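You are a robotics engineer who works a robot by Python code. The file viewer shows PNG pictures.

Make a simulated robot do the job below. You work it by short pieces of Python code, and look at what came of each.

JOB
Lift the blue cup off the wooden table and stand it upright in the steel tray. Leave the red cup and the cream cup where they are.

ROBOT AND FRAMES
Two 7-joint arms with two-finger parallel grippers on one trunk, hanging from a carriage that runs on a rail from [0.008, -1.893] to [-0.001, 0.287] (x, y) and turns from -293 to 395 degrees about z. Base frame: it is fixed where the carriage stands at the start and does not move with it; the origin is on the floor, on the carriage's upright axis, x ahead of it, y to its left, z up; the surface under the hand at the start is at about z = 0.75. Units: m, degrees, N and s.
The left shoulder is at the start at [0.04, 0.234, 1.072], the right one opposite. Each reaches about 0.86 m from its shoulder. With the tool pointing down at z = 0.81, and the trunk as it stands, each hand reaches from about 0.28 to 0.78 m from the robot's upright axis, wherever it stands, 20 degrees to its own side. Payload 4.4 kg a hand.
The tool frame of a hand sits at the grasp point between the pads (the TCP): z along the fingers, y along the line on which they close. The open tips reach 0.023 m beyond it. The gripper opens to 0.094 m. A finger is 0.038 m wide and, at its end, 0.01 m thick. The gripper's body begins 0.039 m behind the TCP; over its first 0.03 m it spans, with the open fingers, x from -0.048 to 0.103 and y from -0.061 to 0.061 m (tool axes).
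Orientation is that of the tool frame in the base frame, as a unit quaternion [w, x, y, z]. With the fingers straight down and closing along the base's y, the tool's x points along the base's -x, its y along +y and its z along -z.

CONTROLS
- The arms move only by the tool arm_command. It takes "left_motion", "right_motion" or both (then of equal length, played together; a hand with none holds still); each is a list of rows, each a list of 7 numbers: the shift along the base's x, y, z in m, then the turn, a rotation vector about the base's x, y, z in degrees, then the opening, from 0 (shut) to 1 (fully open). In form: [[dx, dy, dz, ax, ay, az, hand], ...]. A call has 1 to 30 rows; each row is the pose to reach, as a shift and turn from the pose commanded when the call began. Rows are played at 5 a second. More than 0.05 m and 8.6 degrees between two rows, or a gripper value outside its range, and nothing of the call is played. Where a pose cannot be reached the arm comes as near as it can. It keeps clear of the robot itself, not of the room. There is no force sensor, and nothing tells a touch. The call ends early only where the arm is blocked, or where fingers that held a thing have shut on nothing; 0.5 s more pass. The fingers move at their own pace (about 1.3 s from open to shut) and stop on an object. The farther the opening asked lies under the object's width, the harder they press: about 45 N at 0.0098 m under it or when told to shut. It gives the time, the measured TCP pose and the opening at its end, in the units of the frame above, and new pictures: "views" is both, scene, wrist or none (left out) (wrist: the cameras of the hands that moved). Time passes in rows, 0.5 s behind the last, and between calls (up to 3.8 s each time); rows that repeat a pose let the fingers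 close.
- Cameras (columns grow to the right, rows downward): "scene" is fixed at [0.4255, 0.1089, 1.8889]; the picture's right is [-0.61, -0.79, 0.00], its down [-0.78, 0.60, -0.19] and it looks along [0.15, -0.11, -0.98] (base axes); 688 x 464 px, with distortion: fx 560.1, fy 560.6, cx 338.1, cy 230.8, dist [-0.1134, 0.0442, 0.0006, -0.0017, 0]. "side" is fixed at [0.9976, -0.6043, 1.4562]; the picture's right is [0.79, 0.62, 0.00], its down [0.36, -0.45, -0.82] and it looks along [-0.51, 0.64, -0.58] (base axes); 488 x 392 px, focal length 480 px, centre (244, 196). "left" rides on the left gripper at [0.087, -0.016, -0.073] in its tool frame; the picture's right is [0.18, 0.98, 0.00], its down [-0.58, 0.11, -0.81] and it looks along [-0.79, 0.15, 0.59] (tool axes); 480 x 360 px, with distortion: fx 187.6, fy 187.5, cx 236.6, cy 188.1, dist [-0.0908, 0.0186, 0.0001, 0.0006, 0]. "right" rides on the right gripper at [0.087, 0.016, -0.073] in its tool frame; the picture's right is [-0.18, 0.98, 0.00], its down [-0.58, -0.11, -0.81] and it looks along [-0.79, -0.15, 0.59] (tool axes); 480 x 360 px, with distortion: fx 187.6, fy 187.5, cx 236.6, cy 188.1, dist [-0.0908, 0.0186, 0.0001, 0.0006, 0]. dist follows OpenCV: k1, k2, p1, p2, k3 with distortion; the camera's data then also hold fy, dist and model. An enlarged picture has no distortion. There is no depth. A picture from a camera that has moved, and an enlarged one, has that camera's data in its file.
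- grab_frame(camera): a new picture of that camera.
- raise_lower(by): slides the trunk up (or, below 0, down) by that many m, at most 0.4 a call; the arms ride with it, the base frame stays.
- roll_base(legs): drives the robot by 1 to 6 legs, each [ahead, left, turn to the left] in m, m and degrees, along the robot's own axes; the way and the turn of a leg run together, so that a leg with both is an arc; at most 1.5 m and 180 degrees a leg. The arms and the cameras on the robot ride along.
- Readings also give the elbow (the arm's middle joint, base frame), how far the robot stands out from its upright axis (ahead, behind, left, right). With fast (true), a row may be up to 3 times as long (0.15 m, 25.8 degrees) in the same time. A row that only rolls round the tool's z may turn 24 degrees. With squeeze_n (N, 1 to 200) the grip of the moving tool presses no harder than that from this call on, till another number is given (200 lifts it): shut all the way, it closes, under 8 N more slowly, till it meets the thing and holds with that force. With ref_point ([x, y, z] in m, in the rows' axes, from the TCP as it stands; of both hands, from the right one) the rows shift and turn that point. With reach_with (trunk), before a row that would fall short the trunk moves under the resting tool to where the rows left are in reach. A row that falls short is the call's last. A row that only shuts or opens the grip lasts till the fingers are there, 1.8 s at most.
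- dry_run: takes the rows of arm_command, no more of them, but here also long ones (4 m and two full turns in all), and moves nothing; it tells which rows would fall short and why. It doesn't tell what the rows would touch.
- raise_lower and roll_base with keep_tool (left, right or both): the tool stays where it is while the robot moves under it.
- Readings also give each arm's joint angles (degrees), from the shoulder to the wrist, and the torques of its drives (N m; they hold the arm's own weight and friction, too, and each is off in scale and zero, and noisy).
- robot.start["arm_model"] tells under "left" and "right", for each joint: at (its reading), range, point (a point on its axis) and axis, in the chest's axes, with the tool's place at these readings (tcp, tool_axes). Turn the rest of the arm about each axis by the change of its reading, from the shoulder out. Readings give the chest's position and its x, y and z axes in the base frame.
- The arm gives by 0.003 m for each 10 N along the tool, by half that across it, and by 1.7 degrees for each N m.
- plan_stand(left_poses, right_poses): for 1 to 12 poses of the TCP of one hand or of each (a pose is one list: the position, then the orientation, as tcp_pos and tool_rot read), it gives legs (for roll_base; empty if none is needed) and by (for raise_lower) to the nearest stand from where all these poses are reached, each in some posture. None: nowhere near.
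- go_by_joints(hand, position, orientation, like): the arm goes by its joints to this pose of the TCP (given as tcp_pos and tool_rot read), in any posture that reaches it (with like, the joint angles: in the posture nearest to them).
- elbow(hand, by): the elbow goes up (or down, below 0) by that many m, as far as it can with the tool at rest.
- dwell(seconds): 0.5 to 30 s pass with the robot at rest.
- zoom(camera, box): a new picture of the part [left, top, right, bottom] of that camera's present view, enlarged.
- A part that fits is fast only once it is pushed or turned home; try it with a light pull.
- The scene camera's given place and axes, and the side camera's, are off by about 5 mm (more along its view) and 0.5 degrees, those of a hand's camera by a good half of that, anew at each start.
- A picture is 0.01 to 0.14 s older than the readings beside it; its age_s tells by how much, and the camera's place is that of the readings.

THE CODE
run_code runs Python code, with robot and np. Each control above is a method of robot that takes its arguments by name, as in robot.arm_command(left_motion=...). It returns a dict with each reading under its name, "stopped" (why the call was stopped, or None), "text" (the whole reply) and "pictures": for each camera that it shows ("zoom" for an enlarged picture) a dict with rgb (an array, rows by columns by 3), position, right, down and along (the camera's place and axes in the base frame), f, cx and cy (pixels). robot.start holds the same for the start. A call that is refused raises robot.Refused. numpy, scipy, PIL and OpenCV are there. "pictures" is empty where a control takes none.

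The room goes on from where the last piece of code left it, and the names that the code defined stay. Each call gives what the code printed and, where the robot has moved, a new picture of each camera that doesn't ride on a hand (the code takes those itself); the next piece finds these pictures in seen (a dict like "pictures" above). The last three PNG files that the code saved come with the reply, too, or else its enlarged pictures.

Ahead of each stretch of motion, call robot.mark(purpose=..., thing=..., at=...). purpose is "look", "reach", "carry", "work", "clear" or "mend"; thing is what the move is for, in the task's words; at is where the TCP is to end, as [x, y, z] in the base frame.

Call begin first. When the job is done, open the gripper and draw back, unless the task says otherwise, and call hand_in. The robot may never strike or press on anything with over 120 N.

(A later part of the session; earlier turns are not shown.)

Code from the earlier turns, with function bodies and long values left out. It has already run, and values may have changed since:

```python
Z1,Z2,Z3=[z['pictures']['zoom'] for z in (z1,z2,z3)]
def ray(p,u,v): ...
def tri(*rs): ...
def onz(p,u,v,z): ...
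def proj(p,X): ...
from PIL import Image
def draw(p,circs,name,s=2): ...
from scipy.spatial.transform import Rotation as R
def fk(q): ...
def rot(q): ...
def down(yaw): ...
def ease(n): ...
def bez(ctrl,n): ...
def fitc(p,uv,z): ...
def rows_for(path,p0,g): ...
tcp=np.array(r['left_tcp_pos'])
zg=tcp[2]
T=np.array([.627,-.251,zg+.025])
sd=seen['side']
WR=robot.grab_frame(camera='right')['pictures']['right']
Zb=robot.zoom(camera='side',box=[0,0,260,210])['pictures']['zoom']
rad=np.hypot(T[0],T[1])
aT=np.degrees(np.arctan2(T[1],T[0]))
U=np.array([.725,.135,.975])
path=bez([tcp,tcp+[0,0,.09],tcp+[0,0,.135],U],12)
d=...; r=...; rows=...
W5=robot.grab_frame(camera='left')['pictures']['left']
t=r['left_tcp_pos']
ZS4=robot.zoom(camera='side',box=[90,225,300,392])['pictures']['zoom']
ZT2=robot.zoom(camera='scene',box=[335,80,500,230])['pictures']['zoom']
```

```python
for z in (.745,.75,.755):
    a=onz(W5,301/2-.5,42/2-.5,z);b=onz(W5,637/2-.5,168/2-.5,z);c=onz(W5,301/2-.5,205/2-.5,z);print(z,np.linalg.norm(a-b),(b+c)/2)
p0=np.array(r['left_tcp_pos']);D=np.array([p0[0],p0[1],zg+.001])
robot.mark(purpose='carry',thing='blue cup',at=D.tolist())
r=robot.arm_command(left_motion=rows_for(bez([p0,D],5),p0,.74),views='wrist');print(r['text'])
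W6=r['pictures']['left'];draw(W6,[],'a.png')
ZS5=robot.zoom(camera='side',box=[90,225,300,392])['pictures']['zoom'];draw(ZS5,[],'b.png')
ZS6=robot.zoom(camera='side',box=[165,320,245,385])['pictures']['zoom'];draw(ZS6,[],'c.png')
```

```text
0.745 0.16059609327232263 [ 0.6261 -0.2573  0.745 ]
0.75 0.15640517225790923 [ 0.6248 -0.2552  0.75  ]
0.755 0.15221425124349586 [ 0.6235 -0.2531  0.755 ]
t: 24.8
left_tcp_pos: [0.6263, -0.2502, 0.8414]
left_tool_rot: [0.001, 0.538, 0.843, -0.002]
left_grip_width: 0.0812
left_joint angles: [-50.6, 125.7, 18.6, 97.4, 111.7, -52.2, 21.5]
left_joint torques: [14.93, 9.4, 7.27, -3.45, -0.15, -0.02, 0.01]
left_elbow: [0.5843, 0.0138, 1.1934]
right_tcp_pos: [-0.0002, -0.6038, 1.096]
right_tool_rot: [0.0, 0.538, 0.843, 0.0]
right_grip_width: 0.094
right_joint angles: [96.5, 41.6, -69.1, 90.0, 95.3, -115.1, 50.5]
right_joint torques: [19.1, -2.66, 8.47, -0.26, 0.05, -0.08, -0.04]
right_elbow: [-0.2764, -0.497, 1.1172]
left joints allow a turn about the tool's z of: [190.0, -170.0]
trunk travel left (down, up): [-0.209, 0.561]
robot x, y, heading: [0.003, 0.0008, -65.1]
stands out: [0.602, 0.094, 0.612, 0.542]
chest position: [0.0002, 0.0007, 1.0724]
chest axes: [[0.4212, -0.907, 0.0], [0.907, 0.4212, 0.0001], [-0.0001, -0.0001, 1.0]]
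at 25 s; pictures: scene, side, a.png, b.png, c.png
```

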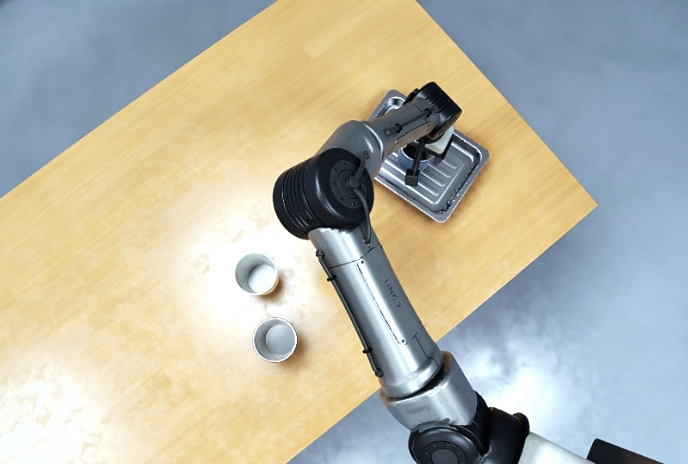

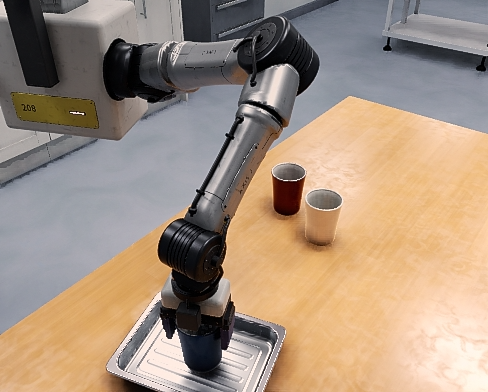

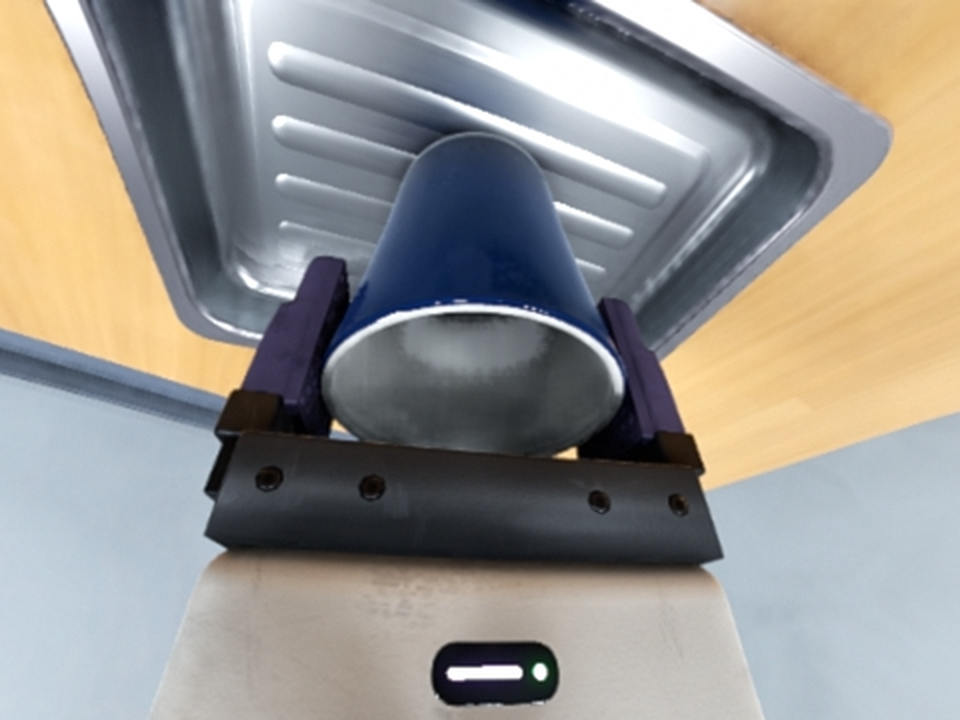

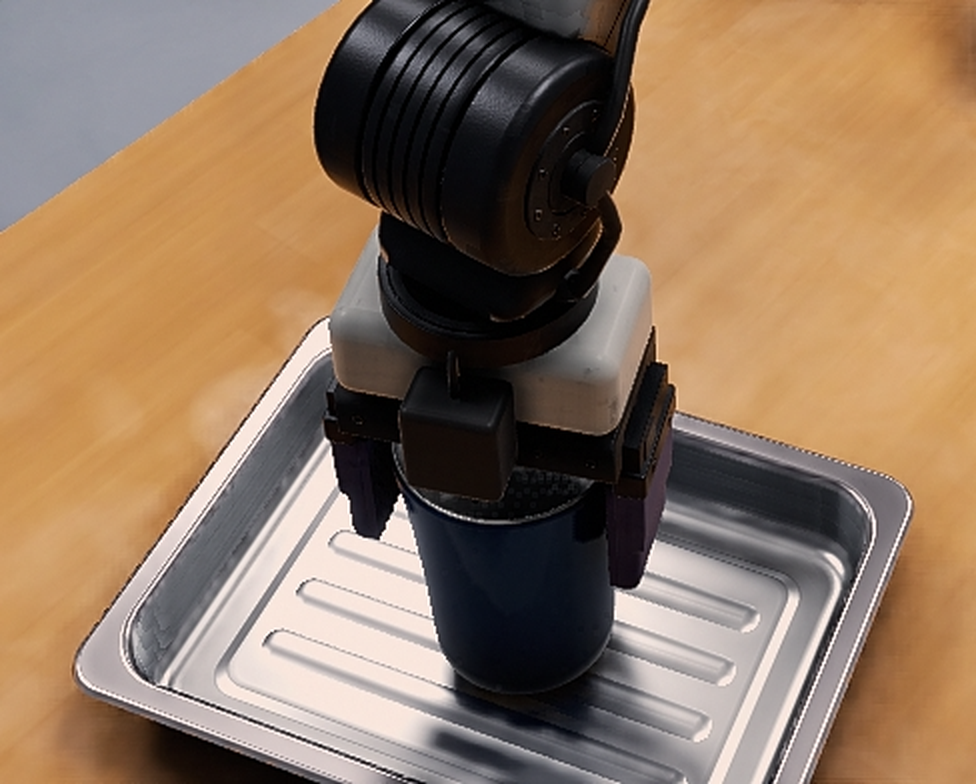

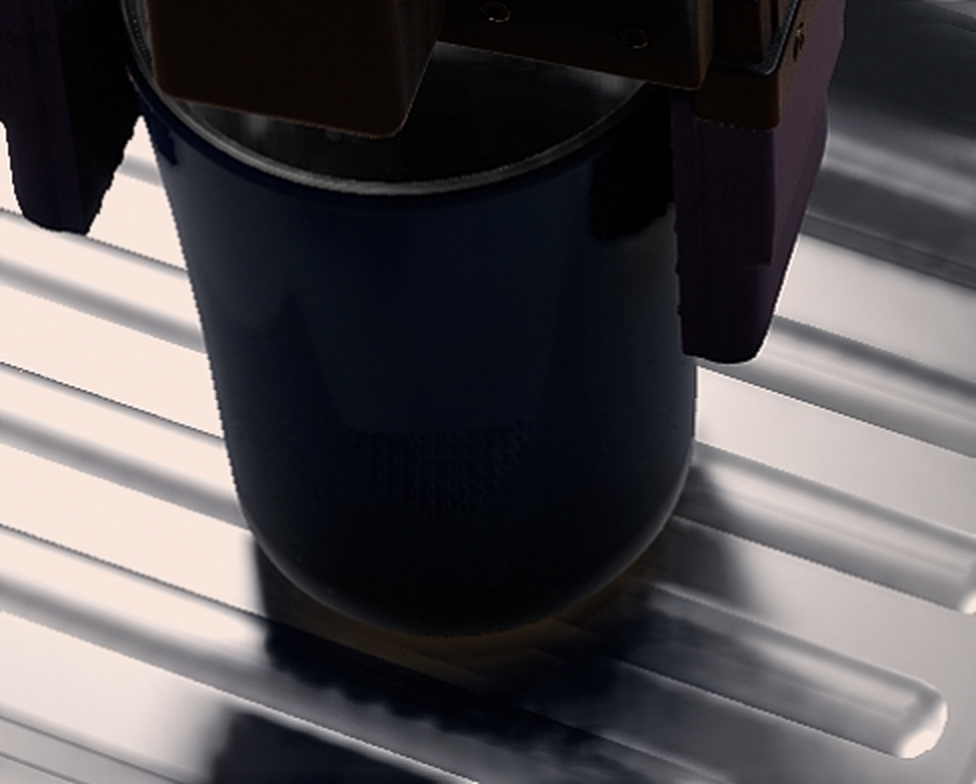

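```python
p0=np.array(r['left_tcp_pos']);E=p0+[0,0,.15]
rows=rows_for([p0],p0,1)+rows_for(bez([p0,E],9),p0,1)
print(robot.dry_run(left_motion=rows)['text'])
robot.mark(purpose='clear',thing='blue cup',at=E.tolist())
r=robot.arm_command(left_motion=rows,views='wrist');print(r['stopped'],r['left_tcp_pos'],r['left_grip_width'])
draw(r['pictures']['left'],[],'a.png')
draw(robot.zoom(camera='side',box=[90,225,300,392])['pictures']['zoom'],[],'b.png')
Zf=robot.zoom(camera='scene',box=[135,225,325,375])['pictures']['zoom']
Image.fromarray(np.hstack([Z2['rgb'],Zf['rgb']])).save('c.png')
```

```text
every row is in reach
None [0.6266, -0.2496, 0.9911] 0.0941
at 28 s; pictures: scene, side, a.png, b.png, c.png
```

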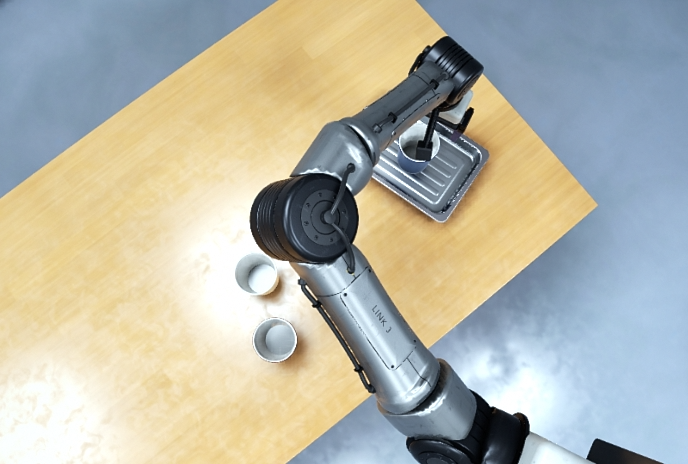

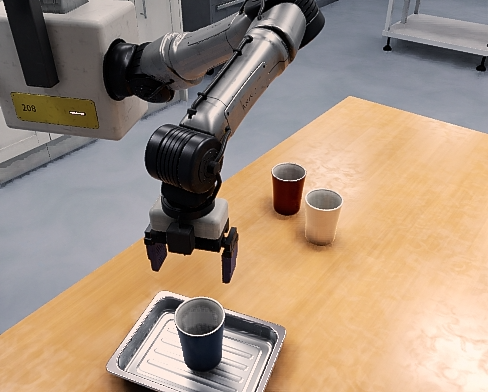

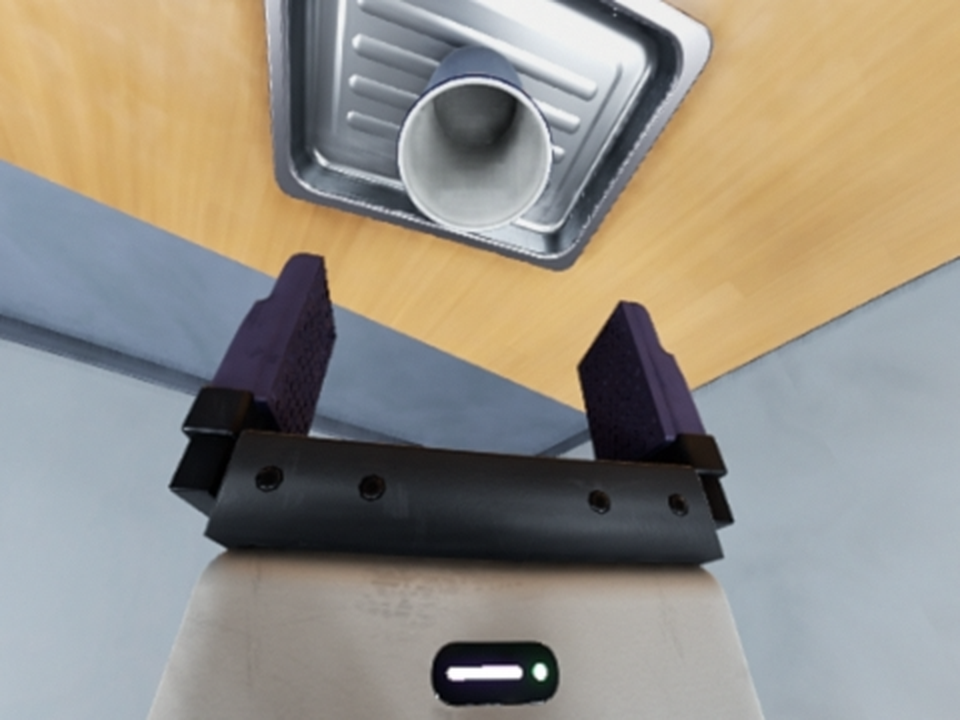

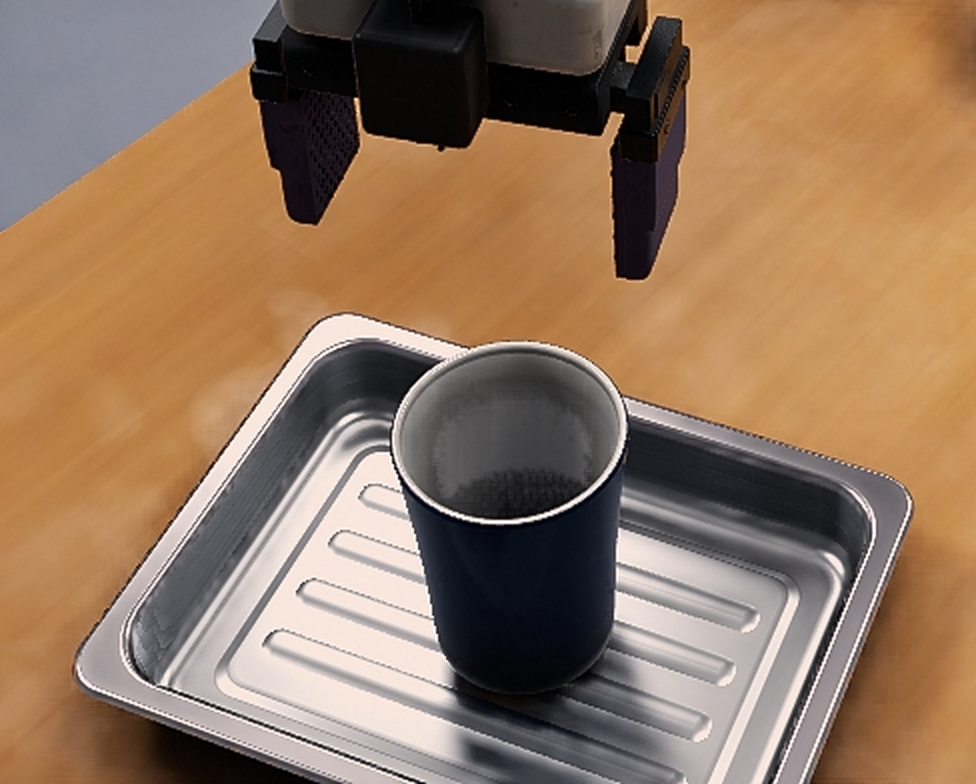

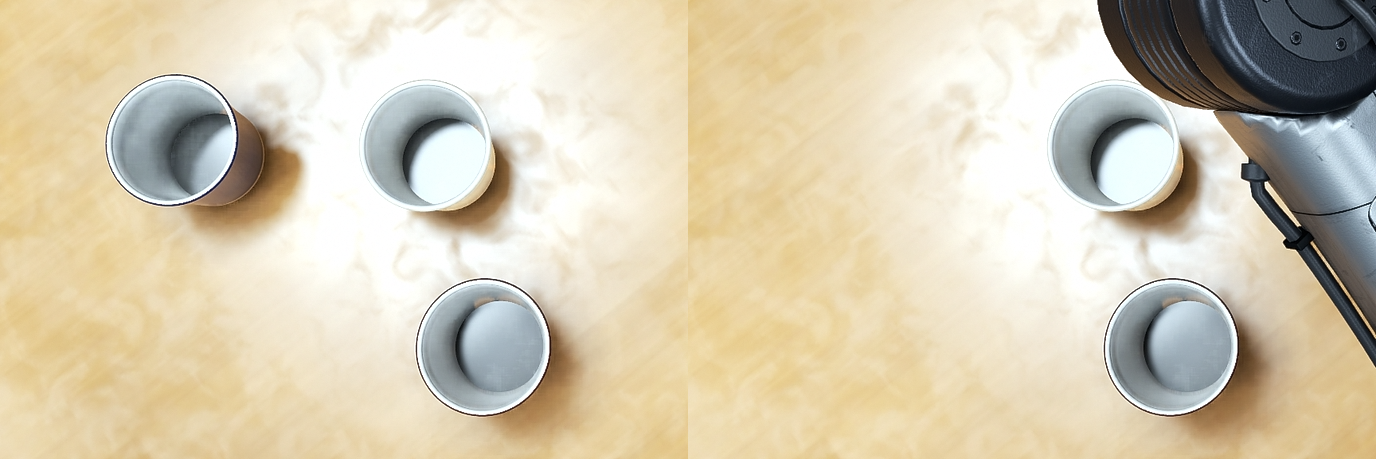

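Request:
hand_in()

```text
Handed in.
```

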